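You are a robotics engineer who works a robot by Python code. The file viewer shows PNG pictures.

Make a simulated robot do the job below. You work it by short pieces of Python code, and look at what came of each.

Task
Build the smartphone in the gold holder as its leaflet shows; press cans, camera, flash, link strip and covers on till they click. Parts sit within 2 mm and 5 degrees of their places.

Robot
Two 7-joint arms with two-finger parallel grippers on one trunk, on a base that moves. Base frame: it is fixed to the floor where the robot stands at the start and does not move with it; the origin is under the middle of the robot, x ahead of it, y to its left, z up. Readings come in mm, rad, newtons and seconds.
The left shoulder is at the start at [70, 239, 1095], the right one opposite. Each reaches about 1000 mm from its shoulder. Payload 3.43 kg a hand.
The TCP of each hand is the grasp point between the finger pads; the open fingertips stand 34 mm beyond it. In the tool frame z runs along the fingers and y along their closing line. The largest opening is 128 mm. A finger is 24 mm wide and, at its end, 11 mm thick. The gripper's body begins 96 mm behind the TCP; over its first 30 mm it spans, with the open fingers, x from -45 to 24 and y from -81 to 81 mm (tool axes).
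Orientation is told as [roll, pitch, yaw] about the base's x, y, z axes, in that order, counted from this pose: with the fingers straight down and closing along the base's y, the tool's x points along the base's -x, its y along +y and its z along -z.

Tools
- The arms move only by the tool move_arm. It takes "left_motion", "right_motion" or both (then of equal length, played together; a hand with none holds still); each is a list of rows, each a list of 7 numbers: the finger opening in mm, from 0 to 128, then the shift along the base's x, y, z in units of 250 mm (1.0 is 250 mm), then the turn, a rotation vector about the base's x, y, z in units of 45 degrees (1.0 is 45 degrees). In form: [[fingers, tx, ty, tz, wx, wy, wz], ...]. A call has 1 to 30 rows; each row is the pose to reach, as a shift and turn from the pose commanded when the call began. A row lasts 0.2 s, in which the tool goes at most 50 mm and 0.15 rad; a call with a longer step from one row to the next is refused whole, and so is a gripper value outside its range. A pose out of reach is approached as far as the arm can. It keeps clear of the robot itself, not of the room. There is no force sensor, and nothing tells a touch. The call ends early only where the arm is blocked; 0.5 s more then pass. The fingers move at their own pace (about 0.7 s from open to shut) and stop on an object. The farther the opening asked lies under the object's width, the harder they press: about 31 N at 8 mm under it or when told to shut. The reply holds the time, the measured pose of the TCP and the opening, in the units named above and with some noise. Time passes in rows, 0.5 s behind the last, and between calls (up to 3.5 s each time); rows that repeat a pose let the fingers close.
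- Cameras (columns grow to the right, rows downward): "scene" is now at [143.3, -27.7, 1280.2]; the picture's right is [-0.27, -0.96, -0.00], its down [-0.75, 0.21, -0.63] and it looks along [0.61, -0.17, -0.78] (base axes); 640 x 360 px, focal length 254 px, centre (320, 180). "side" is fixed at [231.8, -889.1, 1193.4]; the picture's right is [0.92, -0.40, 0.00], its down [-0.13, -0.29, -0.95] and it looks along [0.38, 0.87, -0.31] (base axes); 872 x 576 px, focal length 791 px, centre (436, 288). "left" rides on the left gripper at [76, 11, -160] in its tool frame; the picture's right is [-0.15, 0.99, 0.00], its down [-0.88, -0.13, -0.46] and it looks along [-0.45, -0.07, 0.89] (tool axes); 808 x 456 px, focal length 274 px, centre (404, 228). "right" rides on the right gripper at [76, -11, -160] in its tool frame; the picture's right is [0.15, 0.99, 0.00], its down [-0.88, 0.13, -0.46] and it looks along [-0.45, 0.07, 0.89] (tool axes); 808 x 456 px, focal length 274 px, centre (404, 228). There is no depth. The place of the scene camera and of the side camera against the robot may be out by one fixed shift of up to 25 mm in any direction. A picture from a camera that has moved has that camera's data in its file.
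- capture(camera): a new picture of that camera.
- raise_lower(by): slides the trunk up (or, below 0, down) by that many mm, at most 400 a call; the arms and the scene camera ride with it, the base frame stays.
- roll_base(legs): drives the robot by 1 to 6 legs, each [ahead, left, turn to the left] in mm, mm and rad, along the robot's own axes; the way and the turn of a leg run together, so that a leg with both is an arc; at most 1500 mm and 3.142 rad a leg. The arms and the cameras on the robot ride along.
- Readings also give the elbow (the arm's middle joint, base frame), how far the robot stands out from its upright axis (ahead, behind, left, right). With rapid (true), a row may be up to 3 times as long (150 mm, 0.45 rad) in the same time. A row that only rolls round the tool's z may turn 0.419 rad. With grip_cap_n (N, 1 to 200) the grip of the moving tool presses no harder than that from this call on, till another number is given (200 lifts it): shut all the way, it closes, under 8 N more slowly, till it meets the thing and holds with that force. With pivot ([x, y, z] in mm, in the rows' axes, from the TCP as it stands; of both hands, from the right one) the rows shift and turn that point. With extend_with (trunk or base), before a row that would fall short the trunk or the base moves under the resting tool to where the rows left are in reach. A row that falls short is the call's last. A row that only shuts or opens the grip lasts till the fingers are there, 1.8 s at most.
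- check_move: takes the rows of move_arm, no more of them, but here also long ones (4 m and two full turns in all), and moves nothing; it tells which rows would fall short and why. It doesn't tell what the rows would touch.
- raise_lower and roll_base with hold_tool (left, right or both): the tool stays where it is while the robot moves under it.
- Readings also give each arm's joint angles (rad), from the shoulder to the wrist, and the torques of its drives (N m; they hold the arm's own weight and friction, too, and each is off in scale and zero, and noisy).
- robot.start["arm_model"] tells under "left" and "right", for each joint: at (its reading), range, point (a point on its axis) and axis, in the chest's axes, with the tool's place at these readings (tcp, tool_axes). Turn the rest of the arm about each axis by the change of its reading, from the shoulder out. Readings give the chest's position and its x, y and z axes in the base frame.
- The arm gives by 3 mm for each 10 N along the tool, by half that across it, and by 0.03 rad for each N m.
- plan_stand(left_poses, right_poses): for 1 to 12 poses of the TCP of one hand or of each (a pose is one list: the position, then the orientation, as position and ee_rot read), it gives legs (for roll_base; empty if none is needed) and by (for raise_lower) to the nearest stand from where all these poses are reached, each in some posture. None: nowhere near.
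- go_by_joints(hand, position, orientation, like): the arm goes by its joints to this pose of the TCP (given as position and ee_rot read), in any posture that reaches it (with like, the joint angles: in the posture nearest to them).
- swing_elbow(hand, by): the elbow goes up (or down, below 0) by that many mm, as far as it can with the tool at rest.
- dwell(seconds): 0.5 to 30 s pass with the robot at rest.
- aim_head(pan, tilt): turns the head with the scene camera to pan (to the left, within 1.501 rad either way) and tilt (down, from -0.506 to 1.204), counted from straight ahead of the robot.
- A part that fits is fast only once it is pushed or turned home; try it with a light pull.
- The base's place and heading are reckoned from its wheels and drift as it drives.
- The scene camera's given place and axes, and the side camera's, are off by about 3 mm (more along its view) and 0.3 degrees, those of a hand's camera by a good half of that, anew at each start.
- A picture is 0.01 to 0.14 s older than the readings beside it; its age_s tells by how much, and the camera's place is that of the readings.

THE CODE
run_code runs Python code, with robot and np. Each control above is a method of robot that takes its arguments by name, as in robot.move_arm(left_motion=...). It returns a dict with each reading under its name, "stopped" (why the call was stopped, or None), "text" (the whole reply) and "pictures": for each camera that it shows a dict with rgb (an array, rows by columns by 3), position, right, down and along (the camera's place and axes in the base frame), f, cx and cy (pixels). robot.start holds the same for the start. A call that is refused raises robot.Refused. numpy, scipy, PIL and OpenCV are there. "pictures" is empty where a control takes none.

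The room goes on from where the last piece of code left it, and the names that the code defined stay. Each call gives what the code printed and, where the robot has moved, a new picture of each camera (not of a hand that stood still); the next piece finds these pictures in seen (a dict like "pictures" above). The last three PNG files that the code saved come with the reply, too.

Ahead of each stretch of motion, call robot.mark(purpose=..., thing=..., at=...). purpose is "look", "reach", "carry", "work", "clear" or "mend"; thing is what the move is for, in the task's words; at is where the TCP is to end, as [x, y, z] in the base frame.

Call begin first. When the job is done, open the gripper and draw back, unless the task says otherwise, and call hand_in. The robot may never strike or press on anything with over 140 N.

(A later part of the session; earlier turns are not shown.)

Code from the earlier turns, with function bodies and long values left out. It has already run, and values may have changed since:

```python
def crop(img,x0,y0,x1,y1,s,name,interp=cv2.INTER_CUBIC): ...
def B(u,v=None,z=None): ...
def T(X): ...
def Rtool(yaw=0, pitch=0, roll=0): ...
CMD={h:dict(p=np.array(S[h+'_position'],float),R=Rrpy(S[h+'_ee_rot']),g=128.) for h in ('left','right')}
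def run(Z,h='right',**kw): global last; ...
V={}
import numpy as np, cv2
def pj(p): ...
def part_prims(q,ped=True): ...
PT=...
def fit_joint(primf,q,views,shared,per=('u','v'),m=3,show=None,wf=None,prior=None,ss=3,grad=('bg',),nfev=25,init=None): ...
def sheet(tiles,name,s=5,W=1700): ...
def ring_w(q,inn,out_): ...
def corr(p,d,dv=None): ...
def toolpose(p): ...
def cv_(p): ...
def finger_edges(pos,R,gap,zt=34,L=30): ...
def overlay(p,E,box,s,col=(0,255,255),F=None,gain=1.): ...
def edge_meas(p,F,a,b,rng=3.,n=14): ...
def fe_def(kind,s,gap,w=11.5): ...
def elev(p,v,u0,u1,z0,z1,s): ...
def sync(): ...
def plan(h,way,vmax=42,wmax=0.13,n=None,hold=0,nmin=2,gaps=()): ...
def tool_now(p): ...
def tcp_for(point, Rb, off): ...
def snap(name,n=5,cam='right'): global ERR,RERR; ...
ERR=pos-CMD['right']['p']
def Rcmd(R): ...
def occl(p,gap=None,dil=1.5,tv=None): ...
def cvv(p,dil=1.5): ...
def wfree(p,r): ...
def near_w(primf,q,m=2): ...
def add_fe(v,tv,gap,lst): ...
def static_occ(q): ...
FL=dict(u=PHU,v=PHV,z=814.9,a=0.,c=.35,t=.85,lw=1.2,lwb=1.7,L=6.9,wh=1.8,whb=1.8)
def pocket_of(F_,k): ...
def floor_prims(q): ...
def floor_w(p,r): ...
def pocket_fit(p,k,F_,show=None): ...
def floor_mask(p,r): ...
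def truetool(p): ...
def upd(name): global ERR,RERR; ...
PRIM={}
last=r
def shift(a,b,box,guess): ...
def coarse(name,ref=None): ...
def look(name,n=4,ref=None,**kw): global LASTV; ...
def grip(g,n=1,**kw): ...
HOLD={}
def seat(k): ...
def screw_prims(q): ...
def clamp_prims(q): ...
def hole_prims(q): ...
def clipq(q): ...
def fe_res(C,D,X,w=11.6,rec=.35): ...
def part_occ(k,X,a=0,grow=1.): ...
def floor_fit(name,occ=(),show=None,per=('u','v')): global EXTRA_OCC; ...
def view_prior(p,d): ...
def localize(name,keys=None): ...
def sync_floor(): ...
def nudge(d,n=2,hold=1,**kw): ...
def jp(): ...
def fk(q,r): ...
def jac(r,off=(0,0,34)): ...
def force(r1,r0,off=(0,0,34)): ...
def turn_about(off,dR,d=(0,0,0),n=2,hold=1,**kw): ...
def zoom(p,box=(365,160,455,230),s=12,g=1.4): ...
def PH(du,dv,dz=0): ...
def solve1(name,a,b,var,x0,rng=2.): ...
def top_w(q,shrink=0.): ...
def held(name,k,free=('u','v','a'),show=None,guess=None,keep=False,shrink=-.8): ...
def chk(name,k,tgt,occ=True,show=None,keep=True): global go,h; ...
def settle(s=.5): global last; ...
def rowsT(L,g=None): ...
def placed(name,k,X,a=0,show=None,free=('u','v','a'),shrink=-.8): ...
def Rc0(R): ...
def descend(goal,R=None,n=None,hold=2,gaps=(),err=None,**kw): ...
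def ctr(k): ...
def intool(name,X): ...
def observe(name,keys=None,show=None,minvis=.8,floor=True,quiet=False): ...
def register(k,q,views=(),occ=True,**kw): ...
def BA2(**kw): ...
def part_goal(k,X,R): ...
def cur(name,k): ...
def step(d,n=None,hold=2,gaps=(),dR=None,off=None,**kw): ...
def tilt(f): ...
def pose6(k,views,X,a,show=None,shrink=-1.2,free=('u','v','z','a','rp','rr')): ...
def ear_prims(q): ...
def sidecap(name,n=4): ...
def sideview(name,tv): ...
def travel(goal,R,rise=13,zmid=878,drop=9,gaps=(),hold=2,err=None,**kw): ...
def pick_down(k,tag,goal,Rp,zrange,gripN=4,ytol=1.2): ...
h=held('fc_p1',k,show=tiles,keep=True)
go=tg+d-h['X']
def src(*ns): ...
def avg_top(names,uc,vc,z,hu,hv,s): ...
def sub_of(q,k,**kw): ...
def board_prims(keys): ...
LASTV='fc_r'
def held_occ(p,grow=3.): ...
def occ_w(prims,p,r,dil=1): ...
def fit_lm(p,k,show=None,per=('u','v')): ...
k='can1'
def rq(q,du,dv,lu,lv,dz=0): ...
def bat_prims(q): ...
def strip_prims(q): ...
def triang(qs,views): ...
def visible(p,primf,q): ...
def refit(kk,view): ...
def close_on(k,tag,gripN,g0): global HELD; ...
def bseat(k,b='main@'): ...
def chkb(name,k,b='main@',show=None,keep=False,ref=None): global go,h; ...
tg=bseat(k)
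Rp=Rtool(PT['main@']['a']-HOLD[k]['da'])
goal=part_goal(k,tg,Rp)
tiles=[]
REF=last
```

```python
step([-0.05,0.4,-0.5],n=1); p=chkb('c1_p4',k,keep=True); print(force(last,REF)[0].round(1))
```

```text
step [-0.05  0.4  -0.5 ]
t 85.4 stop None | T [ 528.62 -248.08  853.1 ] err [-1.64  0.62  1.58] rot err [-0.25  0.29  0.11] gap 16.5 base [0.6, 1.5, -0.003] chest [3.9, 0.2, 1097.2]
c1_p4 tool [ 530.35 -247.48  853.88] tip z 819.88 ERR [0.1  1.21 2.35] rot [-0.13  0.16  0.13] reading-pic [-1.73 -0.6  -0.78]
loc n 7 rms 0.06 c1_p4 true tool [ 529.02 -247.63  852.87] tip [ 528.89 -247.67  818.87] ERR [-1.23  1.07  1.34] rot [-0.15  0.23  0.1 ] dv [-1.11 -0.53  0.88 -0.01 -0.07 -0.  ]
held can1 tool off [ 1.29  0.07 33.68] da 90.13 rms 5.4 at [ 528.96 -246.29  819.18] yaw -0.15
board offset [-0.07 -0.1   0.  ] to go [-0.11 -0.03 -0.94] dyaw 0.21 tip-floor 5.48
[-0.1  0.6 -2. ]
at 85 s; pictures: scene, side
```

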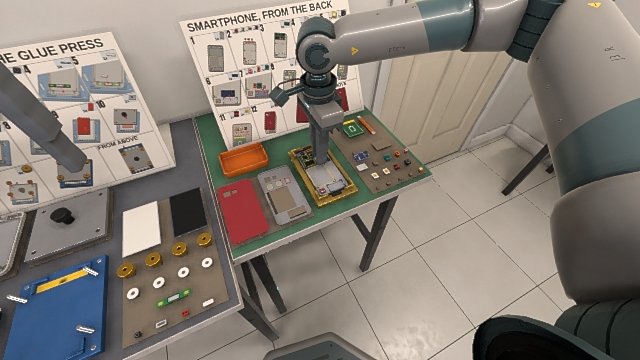

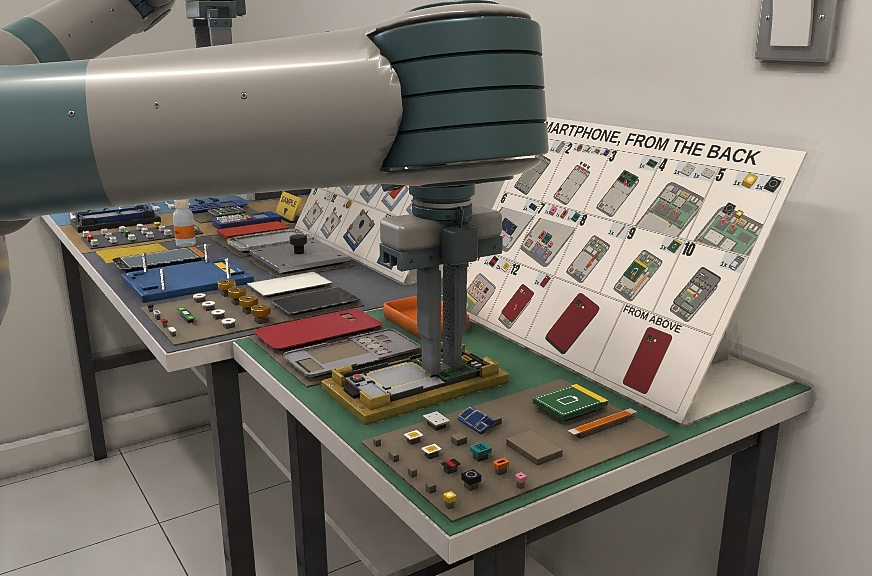

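```python
robot.mark(purpose='clear',thing='small shield can',at=B(np.array([529.,-247.6,856.])).tolist())
run(rowsT([[0,0,0],[0,0,0],[0,0,3.]],21)); HELD=None; PT['main@']['mask']=part_occ(k,tg+[0,0,1],0,1.5)
p=look('c1_r'); sidecap('side14'); tiles=[]; q=placed('c1_r',k,tg,PT['main@']['a'],show=tiles); q6=pose6(k,['c1_r'],tg+[0,0,.5],PT['main@']['a'],show=tiles,free=('u','v','a','rp','rr'))
sheet(tiles+[zoom(p,(370,175,440,225),1)],'a.png',10); crop(V['side14']['rgb'],415,345,470,390,24,'b.png')
```

```text
t 86.6 stop None | T [ 527.62 -248.01  855.1 ] err [-2.64  0.69  0.58] rot err [-0.19  0.46  0.11] gap 20.9 base [0.6, 1.5, -0.003] chest [4.1, 0.2, 1097.1]
c1_r tool [ 527.16 -247.74  855.96] tip z 821.96 ERR [-3.1   0.95  1.44] rot [-0.06  0.29  0.04] reading-pic [ 0.46 -0.26 -0.86]
loc n 7 rms 0.09 c1_r true tool [ 528.45 -247.97  854.44] tip [ 528.29 -247.97  820.44] ERR [-1.81  0.73 -0.09] rot [-0.09  0.26  0.07] dv [ 1.15 -0.43  1.53 -0.03  0.04 -0.01]
placed can1 off seat [ 0.27 -0.59  0.  ] yaw -0.18 rms 6.0
can1 off [ 0.26 -0.38  0.  ] yaw -1.0 pitch 1.6 roll -6.0 rms 6.2
at 87 s; pictures: scene, right, side, a.png, b.png
```

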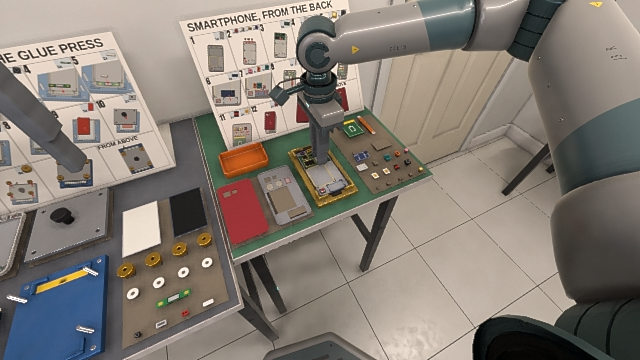

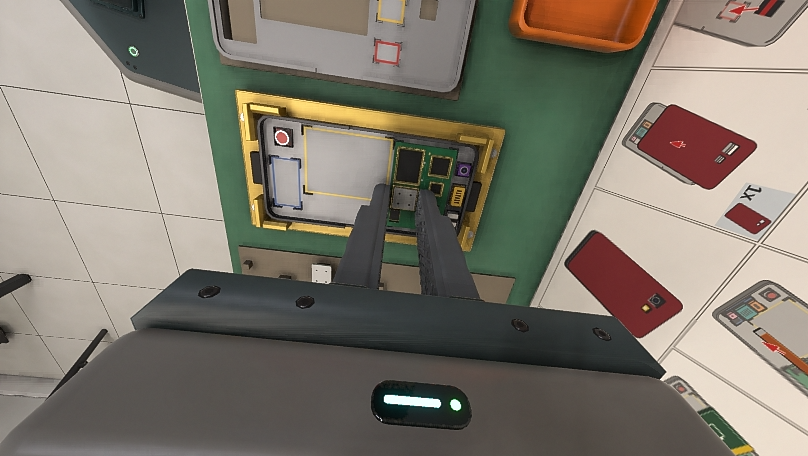

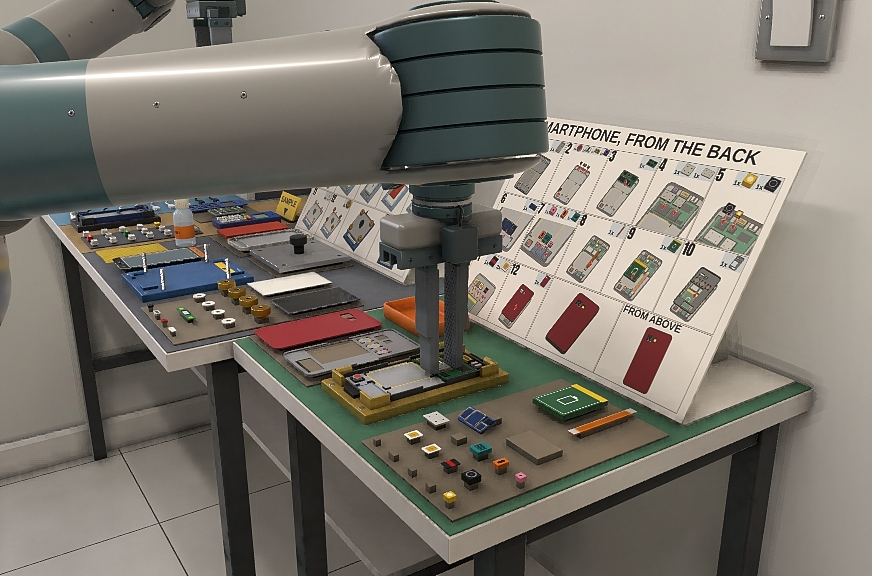

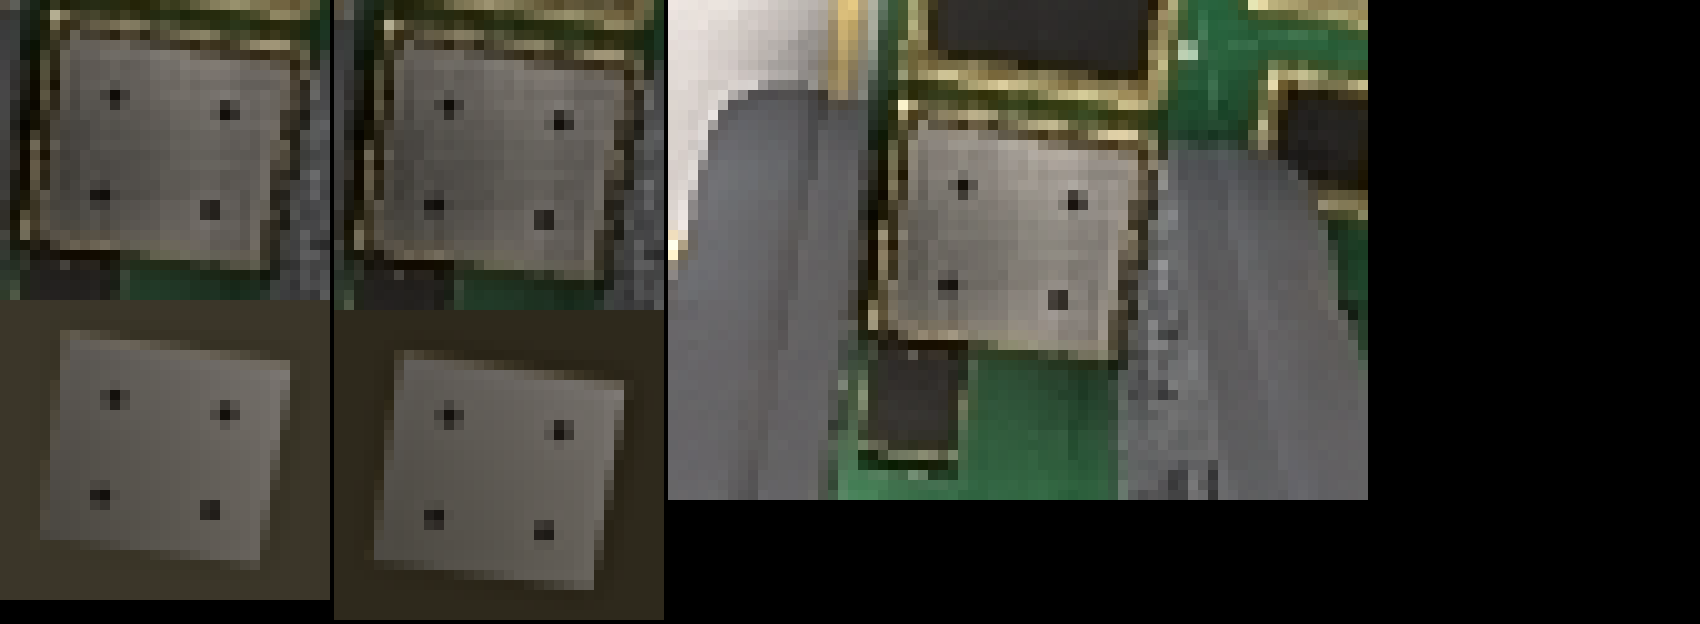

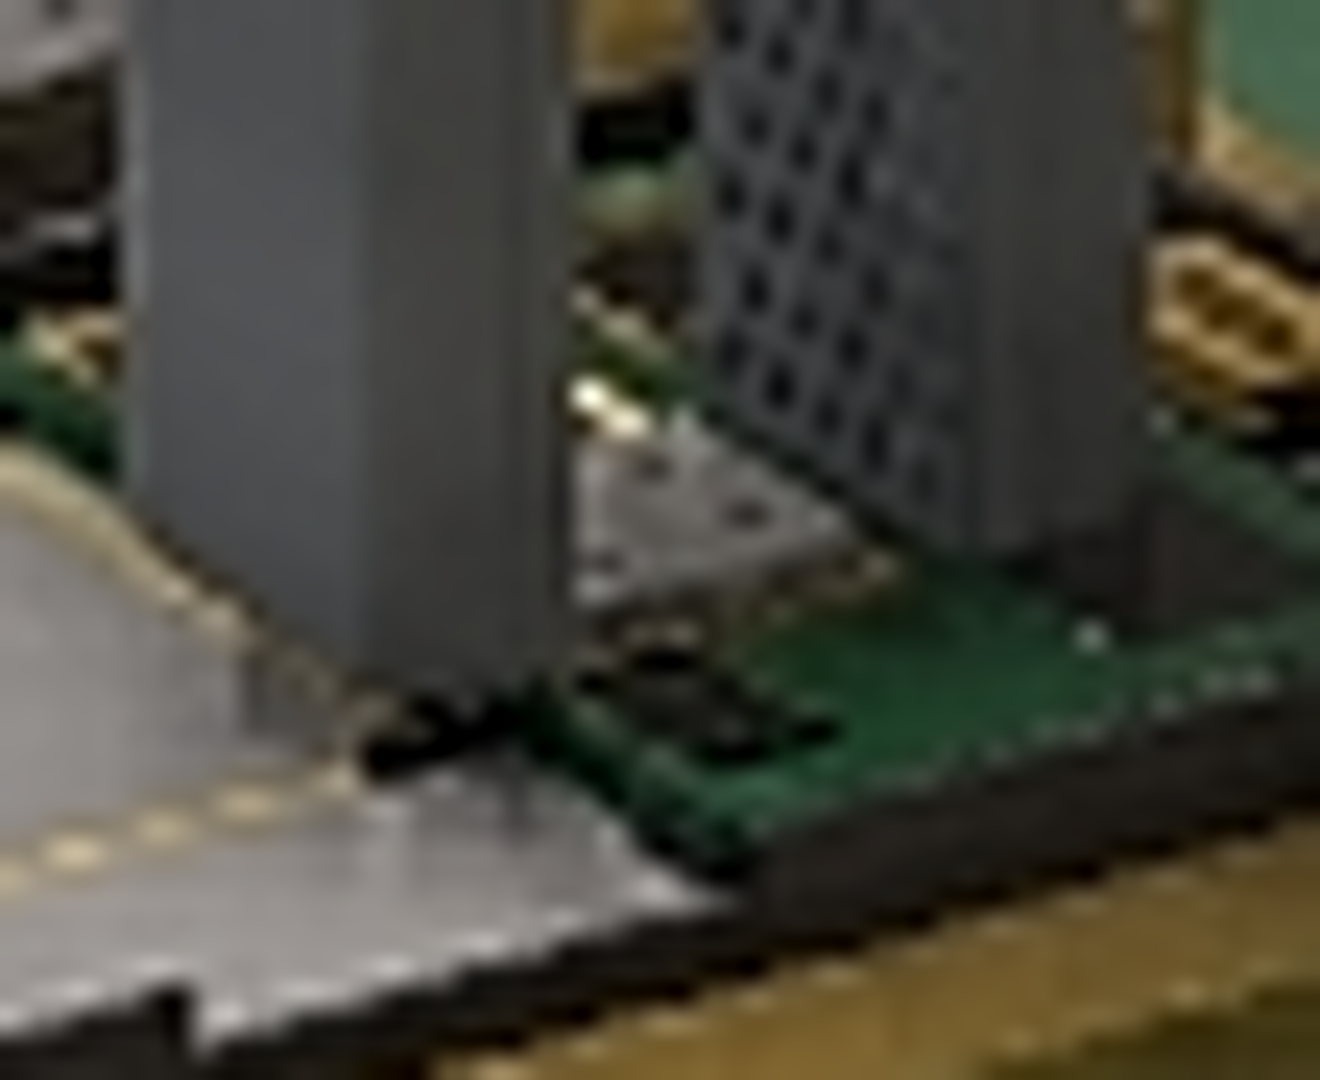

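```python
def sidev(name,tv):
    p=cvv(V[name]); pos,R=truetool(V[tv]); F=pj(p); H,W=p['rgb'].shape[:2]; g=V[name]['gap']; M=np.zeros((H*2,W*2),np.uint8)
    for s in(-1,1):
        for t,z0,z1 in[(11.5,-5,34.5),(16,-60,-3)]:
            P=np.array([[x,y,z] for x in(-12,12) for y in(s*g/2,s*(g/2+t)) for z in(z0,z1)],float)
            cv2.fillConvexPoly(M,cv2.convexHull(np.round((F(T(pos+P@R.T))*2-.5)*8).astype(np.int32)),255,cv2.LINE_8,3)
    p['free']=1-cv2.resize(cv2.dilate(M,np.ones((3,3),np.uint8)),(W,H),interpolation=cv2.INTER_AREA)/255.; return p
def pose6v(k,P_,X,a,show=None,shrink=-1.2,free=('u','v','z','a','rp','rr'),init=None):
    q=dict(PT[k],u=X[0],v=X[1],z=X[2],a=a,pu=0,rp=0.,rr=0.); q.update(init or {}); f=tilt(PRIM.get(k,part_prims))
    for it in range(2):
        o,e=fit_joint(f,q,P_,list(free),per=(),wf=top_w(q,shrink),grad=('d1','body'),m=3,nfev=15,show=show if it else None,prior=dict(u=1,v=1,z=1,a=.5,rp=.3,rr=.3)); q=o[0]
    print(k,'off',(np.array([q['u'],q['v'],q['z']])-X).round(2),'yaw %.1f pitch %.1f roll %.1f'%(q['a']-a,q['rp'],q['rr']),'rms %.2f'%e); return q
tiles=[]; P_=[cvv(V['c1_r'],dil=0),sidev('side14','c1_r')]; a0=PT['main@']['a']
for init in [dict(z=tg[2]),dict(z=tg[2]+1.2),dict(z=tg[2]+.6,rr=-4.)]:
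    q6=pose6v(k,P_,tg,a0,show=tiles,init=init,shrink=.5)
sheet(tiles,'a.png',9)
# side camera offset on the board itself
a=fit_lm(sidev('side14','c1_r'),'main@'); print('board in side view',round(a['u']-PT['main@']['u'],2),round(a['v']-PT['main@']['v'],2))
```

```text
can1 off [ 0.23 -0.05  1.21] yaw -0.3 pitch 0.1 roll -0.8 rms 3.93
can1 off [ 0.23 -0.03  1.28] yaw -0.2 pitch -0.2 roll 0.3 rms 3.89
can1 off [0.23 0.01 1.34] yaw -0.1 pitch -0.8 roll 0.3 rms 3.91
board in side view 0.02 0.04
at 87 s; pictures: a.png
```

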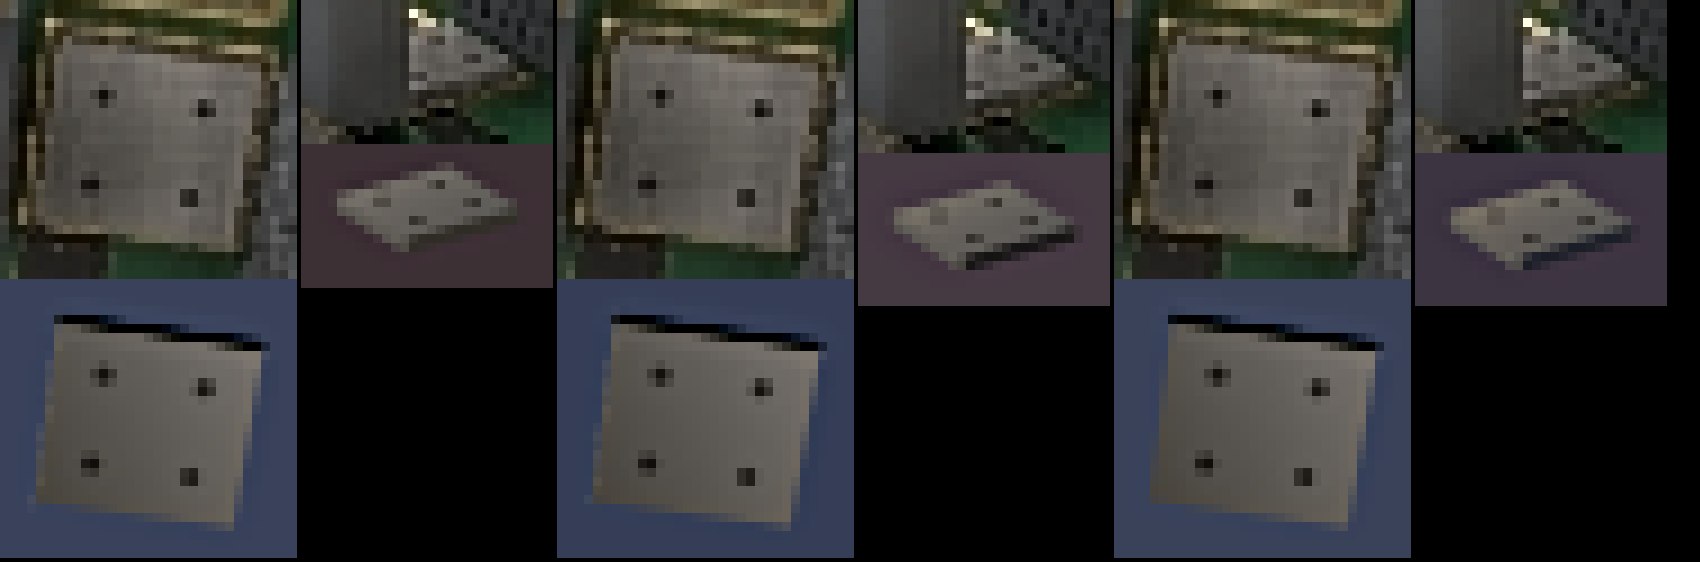

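```python
def press(X,N=20,up=2.5,g=2.,hold=2,errz=.9,name=None,lat=None):
    """X: top centre of the seated part (table frame)"""
    pos,R=truetool(V[LASTV]); tip=T(pos+34*R[:,2]); d=np.r_[X[:2]-tip[:2],0] if lat is None else np.r_[lat,0]; cz=CMD['right']['p'][2]
    zc=X[2]+35.-errz-cz; zf=zc-.3*N; L=[]
    if up: L+=[d*.5+[0,0,up],d+[0,0,up]]
    n0=len(L); L+=[d+[0,0,up]]*1
    z0=min(up,zc+2.5); L+=[d+[0,0,z0]] if z0<up-.3 else [d+[0,0,up]]
    n=max(3,int(np.ceil((z0-zf)/2.8))); L+=[d+[0,0,z] for z in np.linspace(z0,zf,n+1)[1:]]; L+=[L[-1]]*hold
    Z=rowsT(L); Z[n0:,0]=g; robot.mark(purpose='work',thing=name,at=(B(np.r_[X[:2],X[2]+35.])).tolist()); print('press rows',len(Z),'dz %.1f'%zf)
    return run(Z,grip_cap_n=200)
press(tg+[.2,0,0],N=20,name='small shield can'); print('force',force(last,REF)[0].round(1)); PT['main@']['mask']=part_occ(k,tg+[0,0,1],0,1.5)
p=look('c1_pr'); pos,R=truetool(p); print('tip34-floor %.2f'%(T(pos+34*R[:,2])[2]-FL['z']))
```

```text
press rows 10 dz -8.2
t 89.1 stop None | T [ 530.   -245.38  851.9 ] err [-1.07  1.57  5.56] rot err [-0.14  0.17  0.17] gap 0.0 base [0.6, 1.5, -0.003] chest [2.8, 0.4, 1097.3]
force [  3.3   0.5 -15. ]
c1_pr tool [ 529.43 -244.66  853.11] tip z 819.11 ERR [-1.65  2.28  6.76] rot [-0.21  0.03  0.05] reading-pic [ 0.58 -0.71 -1.21]
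loc n 8 rms 0.08 c1_pr true tool [ 529.44 -245.71  853.2 ] tip [ 529.4 -245.8  819.2] ERR [-1.64  1.23  6.86] rot [-0.23  0.06  0.11] dv [-0.12  0.91  0.39 -0.02 -0.   -0.07]
tip34-floor 5.81
at 89 s; pictures: scene, right, side
```

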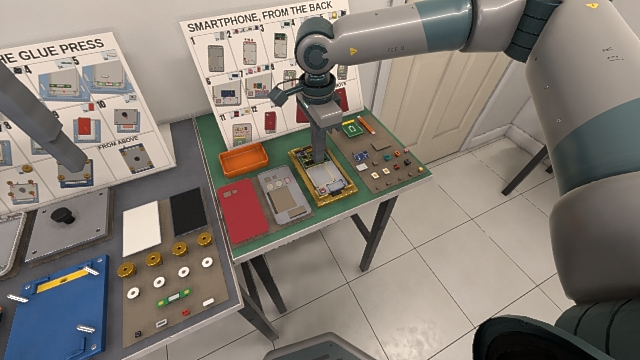

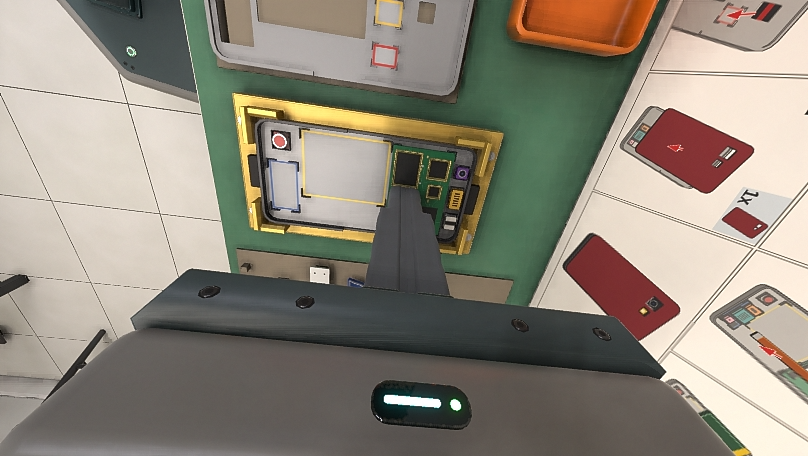

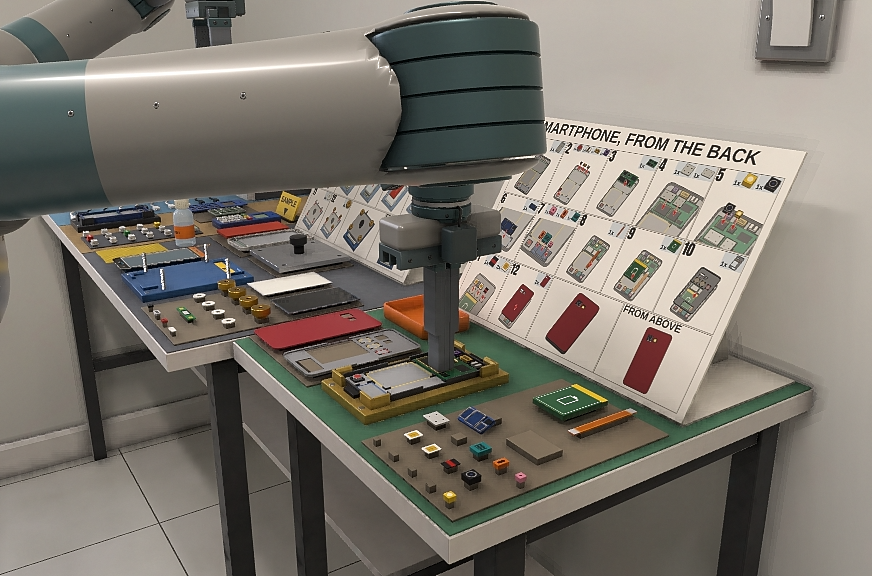

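```python
def unpress(g,up=5.,lat=(0,0),name=None):
    pre=max(ERR[2]-.3,0); robot.mark(purpose='clear',thing=name,at=(truetool(V[LASTV])[0]+[0,0,up]).tolist())
    Z=rowsT([[0,0,pre*.6],[0,0,pre+up*.4],[lat[0]*.5,lat[1]*.5,pre+up*.8],[lat[0],lat[1],pre+up]]); Z[3:,0]=g; return run(Z)
unpress(22,name='small shield can'); p=look('c1_u'); sidecap('side15'); tiles=[]
q6=pose6v(k,[cvv(V['c1_u'],dil=0),sidev('side15','c1_u')],tg,a0,show=tiles,init=dict(z=tg[2]+.5),shrink=.5); sheet(tiles+[zoom(p,(370,165,440,225),1)],'a.png',10)
```

```text
t 90.4 stop None | T [ 528.62 -246.35  858.9 ] err [-2.46  0.59  1.  ] rot err [-0.3   0.4   0.05] gap 22.2 base [0.6, 1.5, -0.003] chest [5.0, -0.1, 1097.1]
c1_u tool [ 529.14 -246.39  858.27] tip z 824.27 ERR [-1.94  0.55  0.37] rot [-0.29  0.3   0.06] reading-pic [-0.52  0.04  0.63]
loc n 7 rms 0.08 c1_u true tool [ 529.35 -245.62  858.3 ] tip [ 529.18 -245.72  824.3 ] ERR [-1.72  1.32  0.41] rot [-0.25  0.3   0.11] dv [ 0.25 -0.51 -0.37  0.04  0.02 -0.05]
can1 off [ 0.11 -0.2   0.  ] yaw -0.0 pitch -2.2 roll 0.8 rms 3.30
at 90 s; pictures: scene, right, side, a.png
```

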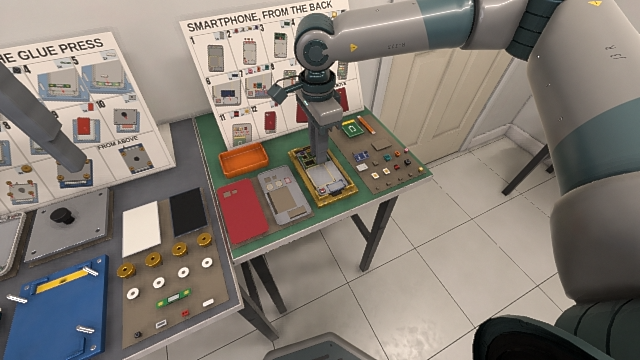

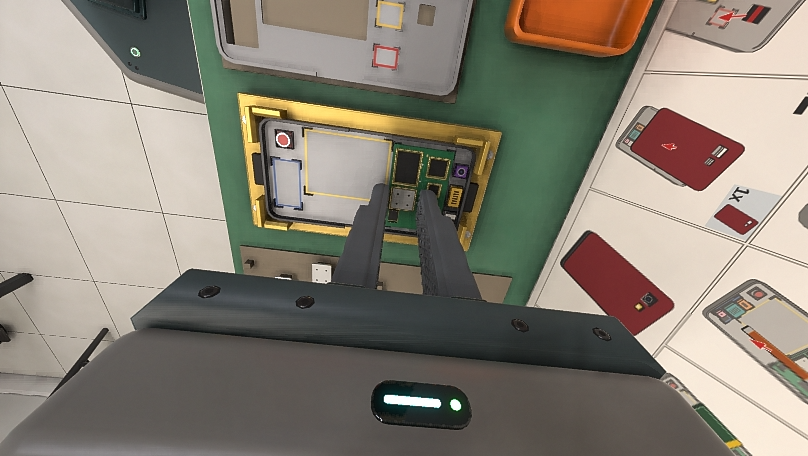

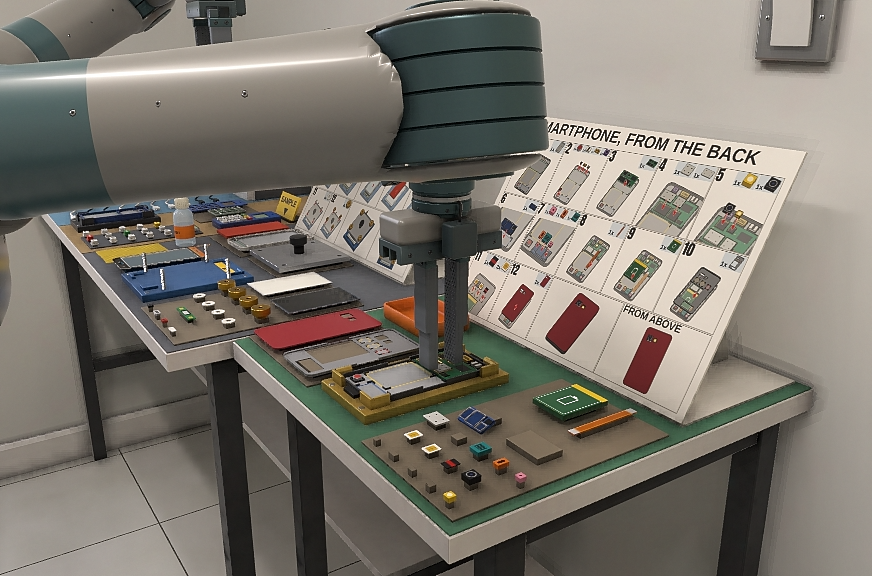

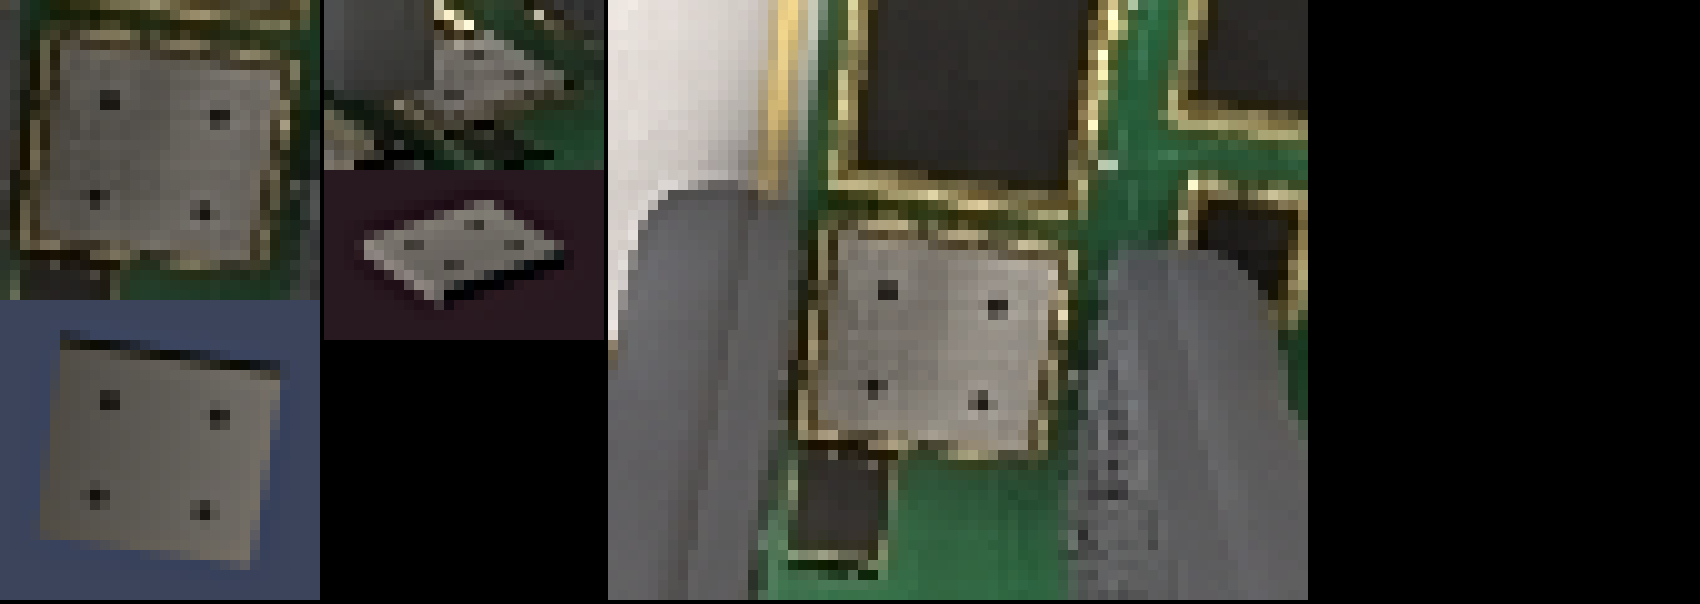

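```python
q=placed('c1_u',k,tg,a0); register(k,q,['c1_u']); MBMASK=part_occ(k,tg,0,.5); PT['main@']['mask']=MBMASK
a=fit_lm(cvv(V['c1_u']),'main@',per=('u','v','a')); print('board',round(a['u']-PT['main@']['u'],2),round(a['v']-PT['main@']['v'],2),round(a['a'],2))
k='can2'; Rp=Rtool(-90.3); goal=tcp_for(ctr(k),Rp,[0,0,33.55])
robot.mark(purpose='reach',thing='large shield can',at=goal.tolist())
travel(goal+[0,0,5.],Rp,rise=8,zmid=872); p=look('c2_h',ref='c1_h'); print('in tool',intool('c2_h',ctr(k)).round(2))
```

```text
placed can1 off seat [ 0.11 -0.17  0.  ] yaw -0.78 rms 4.4
{'can1@': (0.0, -0.01)}
board 0.08 -0.08 -0.11
rows 8
t 92.8 stop None | T [ 465.55 -332.59  849.1 ] err [-0.59  2.04  0.12] rot err [-0.19  0.12 -0.33] gap 22.2 base [0.6, 1.5, -0.003] chest [2.7, -0.2, 1095.7]
c2_h tool [ 465.2  -333.78  851.55] tip z 817.55 ERR [-0.94  0.85  2.58] rot [-0.17  0.01 -0.24] reading-pic [ 0.35  1.19 -2.45]
loc n 8 rms 0.11 c2_h true tool [ 465.28 -333.44  849.57] tip [ 465.31 -333.47  815.57] ERR [-0.86  1.19  0.6 ] rot [-0.13 -0.05 -0.21] dv [-0.1  -1.11  1.61  0.03  0.08  0.  ]
in tool [-0.52 -0.55 38.25]
at 93 s; pictures: scene, right, side
```

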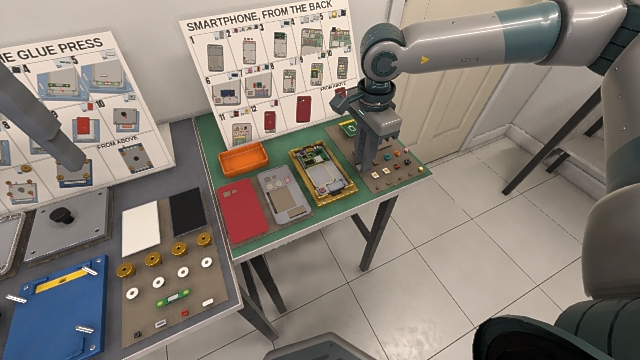

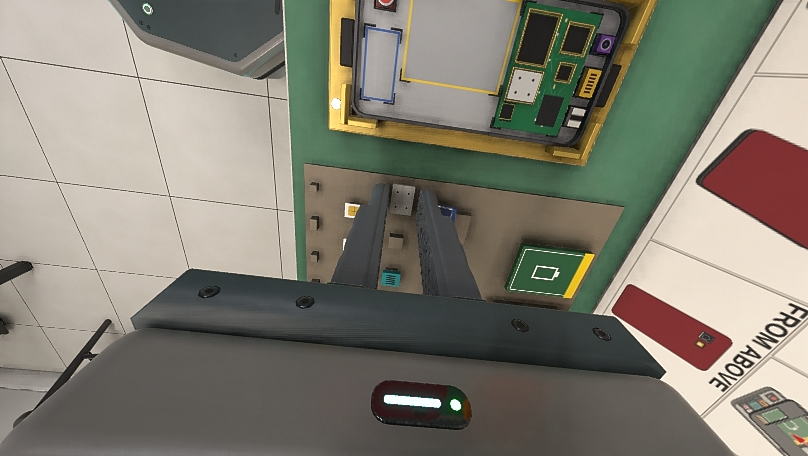

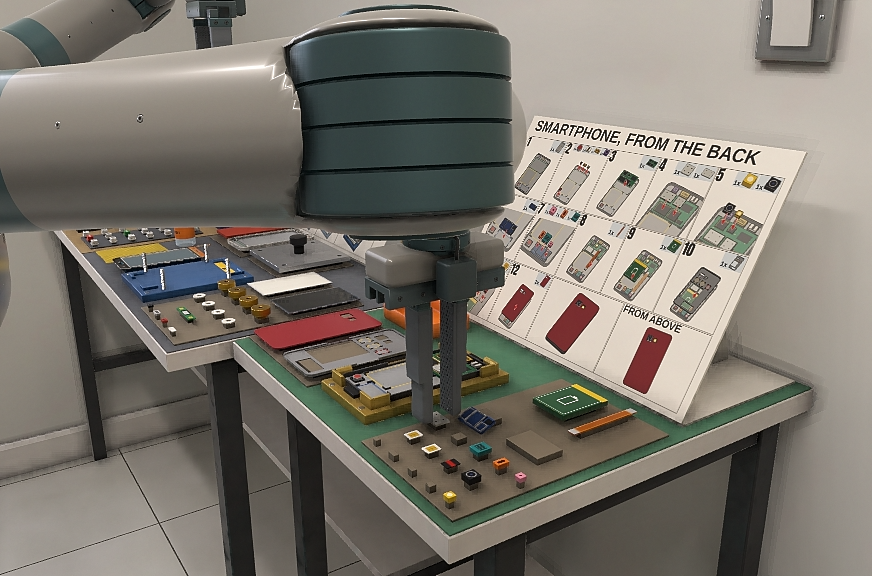

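```python
goal=tcp_for(ctr(k),Rp,[0,0,33.4]); tiles=[]
p=pick_down(k,'c2',goal,Rp,(32.7,34.05),gripN=4,ytol=1.5)
if tiles: sheet(tiles+[zoom(p,(370,175,440,225),1)],'a.png',10)
```

```text
step [-0.52 -0.55 -4.85]
t 93.7 stop None | T [ 464.77 -335.91  845.3 ] err [-0.85 -0.73  1.17] rot err [-0.19  0.18  0.15] gap 22.2 base [0.6, 1.5, -0.003] chest [2.7, -0.2, 1095.7]
c2_d tool [ 465.03 -334.79  846.04] tip z 812.04 ERR [-0.6   0.39  1.91] rot [-0.15  0.04  0.07] reading-pic [-0.26 -1.12 -0.74]
loc n 8 rms 0.12 c2_d true tool [ 464.51 -334.43  844.92] tip [ 464.47 -334.43  810.92] ERR [-1.11  0.75  0.8 ] rot [-0.14  0.02  0.07] dv [-0.51 -0.89  0.8   0.    0.02  0.  ]
in tool [ 0.44  0.29 33.6 ]
t 94.7 stop None | T [ 464.63 -332.64  844.7 ] err [-0.99  2.54  0.57] rot err [-0.08  0.29  0.15] gap 16.1 base [0.6, 1.5, -0.003] chest [2.6, -0.2, 1095.7]
[1.74, 0.876, -1.833, 2.108, -1.545, 1.405, -0.529] [19.6, -2.41, 7.83, -1.13, -0.03, -0.34, 0.07] [365.7, -547.8, 1137.1]
c2_g tool [ 464.89 -332.57  845.06] tip z 811.06 ERR [-0.73  2.61  0.93] rot [-0.09  0.06  0.13] reading-pic [-0.26 -0.07 -0.36]
loc n 7 rms 0.11 c2_g true tool [ 464.33 -333.53  844.77] tip [ 464.26 -333.53  810.77] ERR [-1.3   1.65  0.64] rot [-0.14  0.05  0.06] dv [-0.62  0.51  0.65 -0.04 -0.02  0.06]
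in tool [-0.46  0.5  33.45]
held can2 tool off [ 0.29  0.05 33.45] da 90.01 rms 9.1 at [ 464.31 -333.24  811.33] yaw -0.02
at 95 s; pictures: scene, right, side, a.png
```

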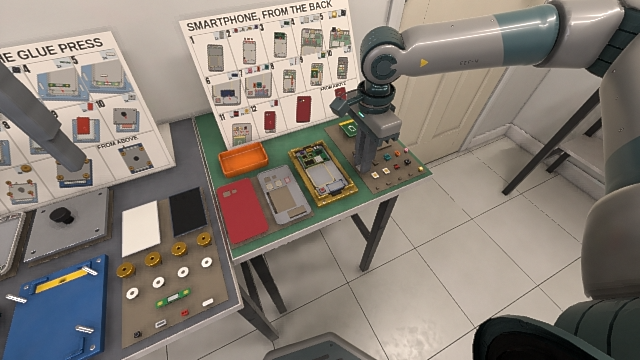

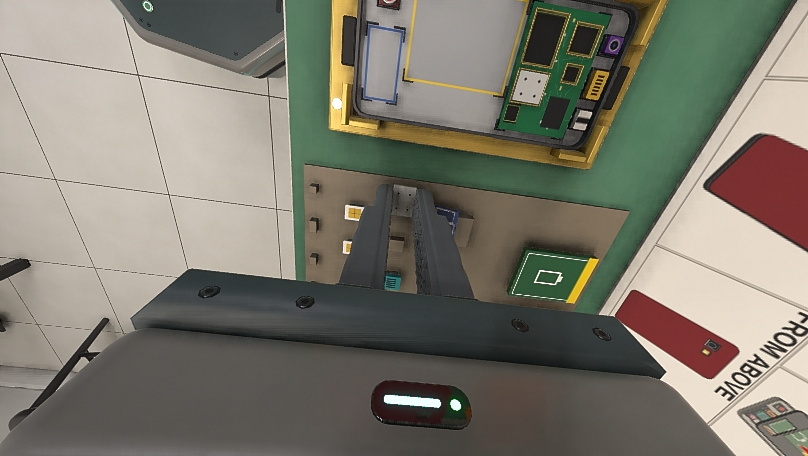

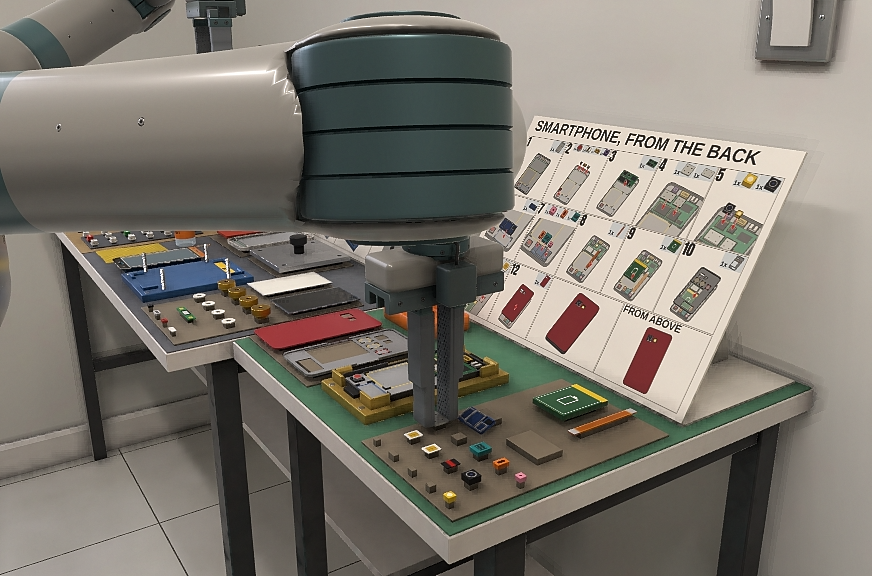

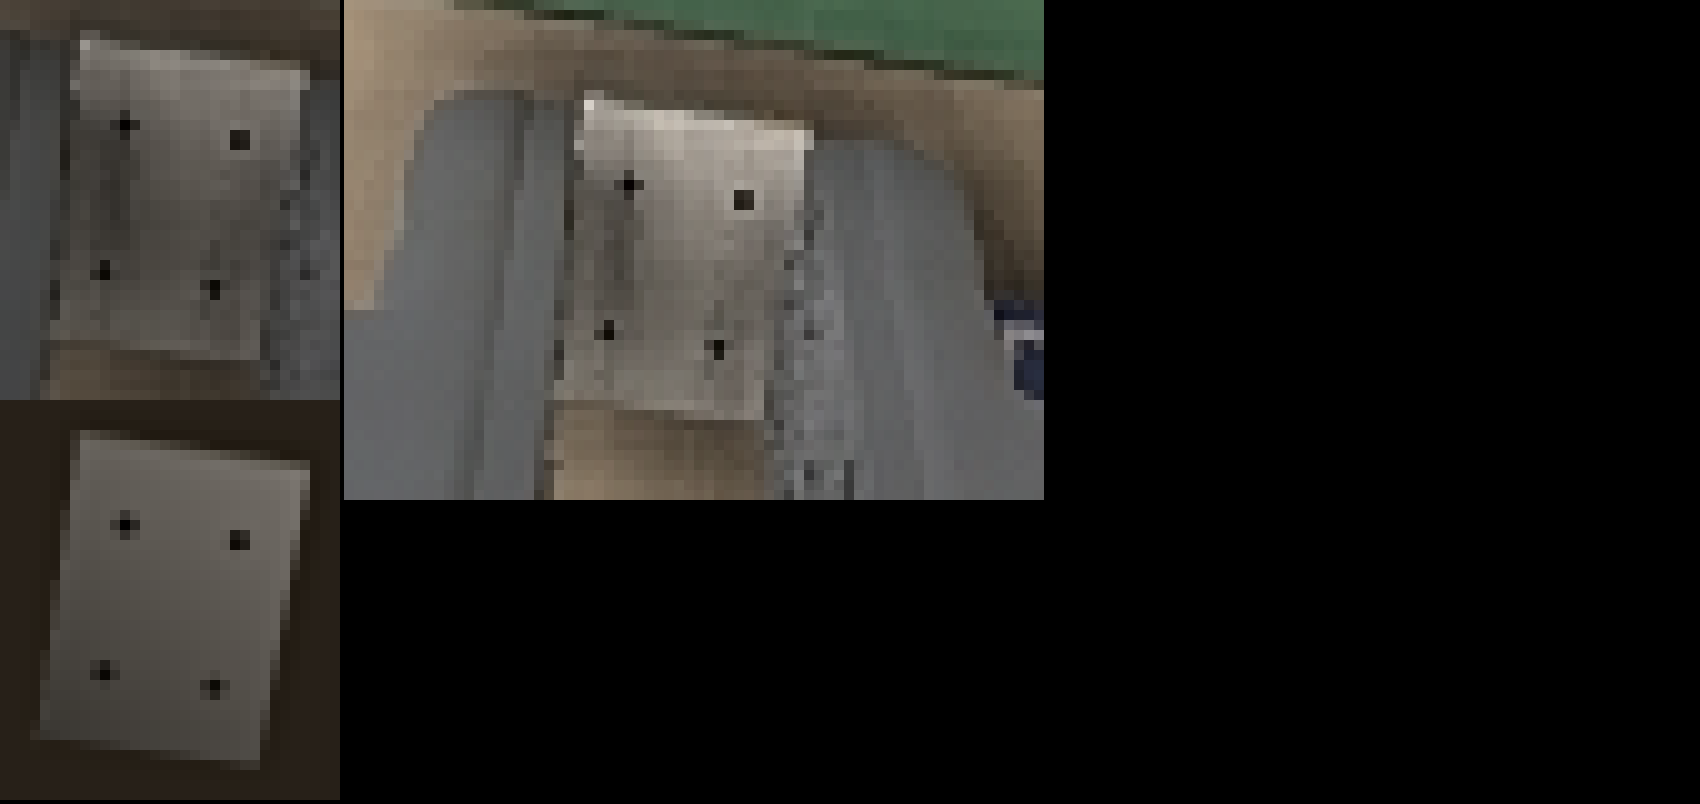

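```python
for n in ['c2_h','c2_g','c1_u']:
    a=fit_lm(cvv(V[n]),'main@',per=('u','v','a')); print(n,'board',round(a['u']-PT['main@']['u'],2),round(a['v']-PT['main@']['v'],2),round(a['a'],2))
PT['main@']['a']=0.; a0=0.
tg=bseat(k); Rp=Rtool(PT['main@']['a']-HOLD[k]['da']); goal=part_goal(k,tg,Rp); print(tg,T(goal))
robot.mark(purpose='carry',thing='large shield can',at=goal.tolist())
travel(goal+[0,0,5.],Rp,rise=12,zmid=874,err=B(np.array([-1.5,1.5,.9]))); tiles=[]; p=chkb('c2_p1',k,show=tiles,ref='c1_u'); jp(); REF=last; sheet(tiles,'a.png',6)
```

```text
c2_h board 0.17 -0.08 0.0
c2_g board 0.16 -0.06 -0.01
c1_u board 0.09 -0.08 -0.09
[ 528.93159363 -221.73489077  818.26669064] [ 528.8839129  -222.02952373  851.71208496]
rows 9
t 96.6 stop None | T [ 529.61 -222.06  855.9 ] err [-0.78  1.47  0.09] rot err [-0.02  0.17  0.06] gap 16.4 base [0.6, 1.5, -0.003] chest [4.0, 0.2, 1093.8]
c2_p1 tool [ 529.32 -221.84  856.21] tip z 822.21 ERR [-1.07  1.69  0.4 ] rot [-0.08  0.1  -0.05] reading-pic [ 0.29 -0.22 -0.31]
loc n 6 rms 0.08 c2_p1 true tool [ 529.5  -221.82  856.17] tip [ 529.43 -221.81  822.17] ERR [-0.88  1.71  0.36] rot [-0.07  0.11 -0.05] dv [ 0.2   0.03  0.05  0.01 -0.01  0.  ]
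held can2 tool off [ 0.09  0.05 33.45] da 89.97 rms 10.0 at [ 529.49 -221.72  822.72] yaw -0.09
board offset [0.09 0.05 0.  ] to go [-0.46  0.03 -4.46] dyaw 0.09 tip-floor 8.78
[1.737, 0.567, -1.794, 1.918, -1.485, 1.398, -0.414] [24.32, -0.03, 8.55, -1.65, -0.04, -0.32, -0.01] [445.1, -444.4, 1146.8]
at 97 s; pictures: scene, right, side, a.png
```

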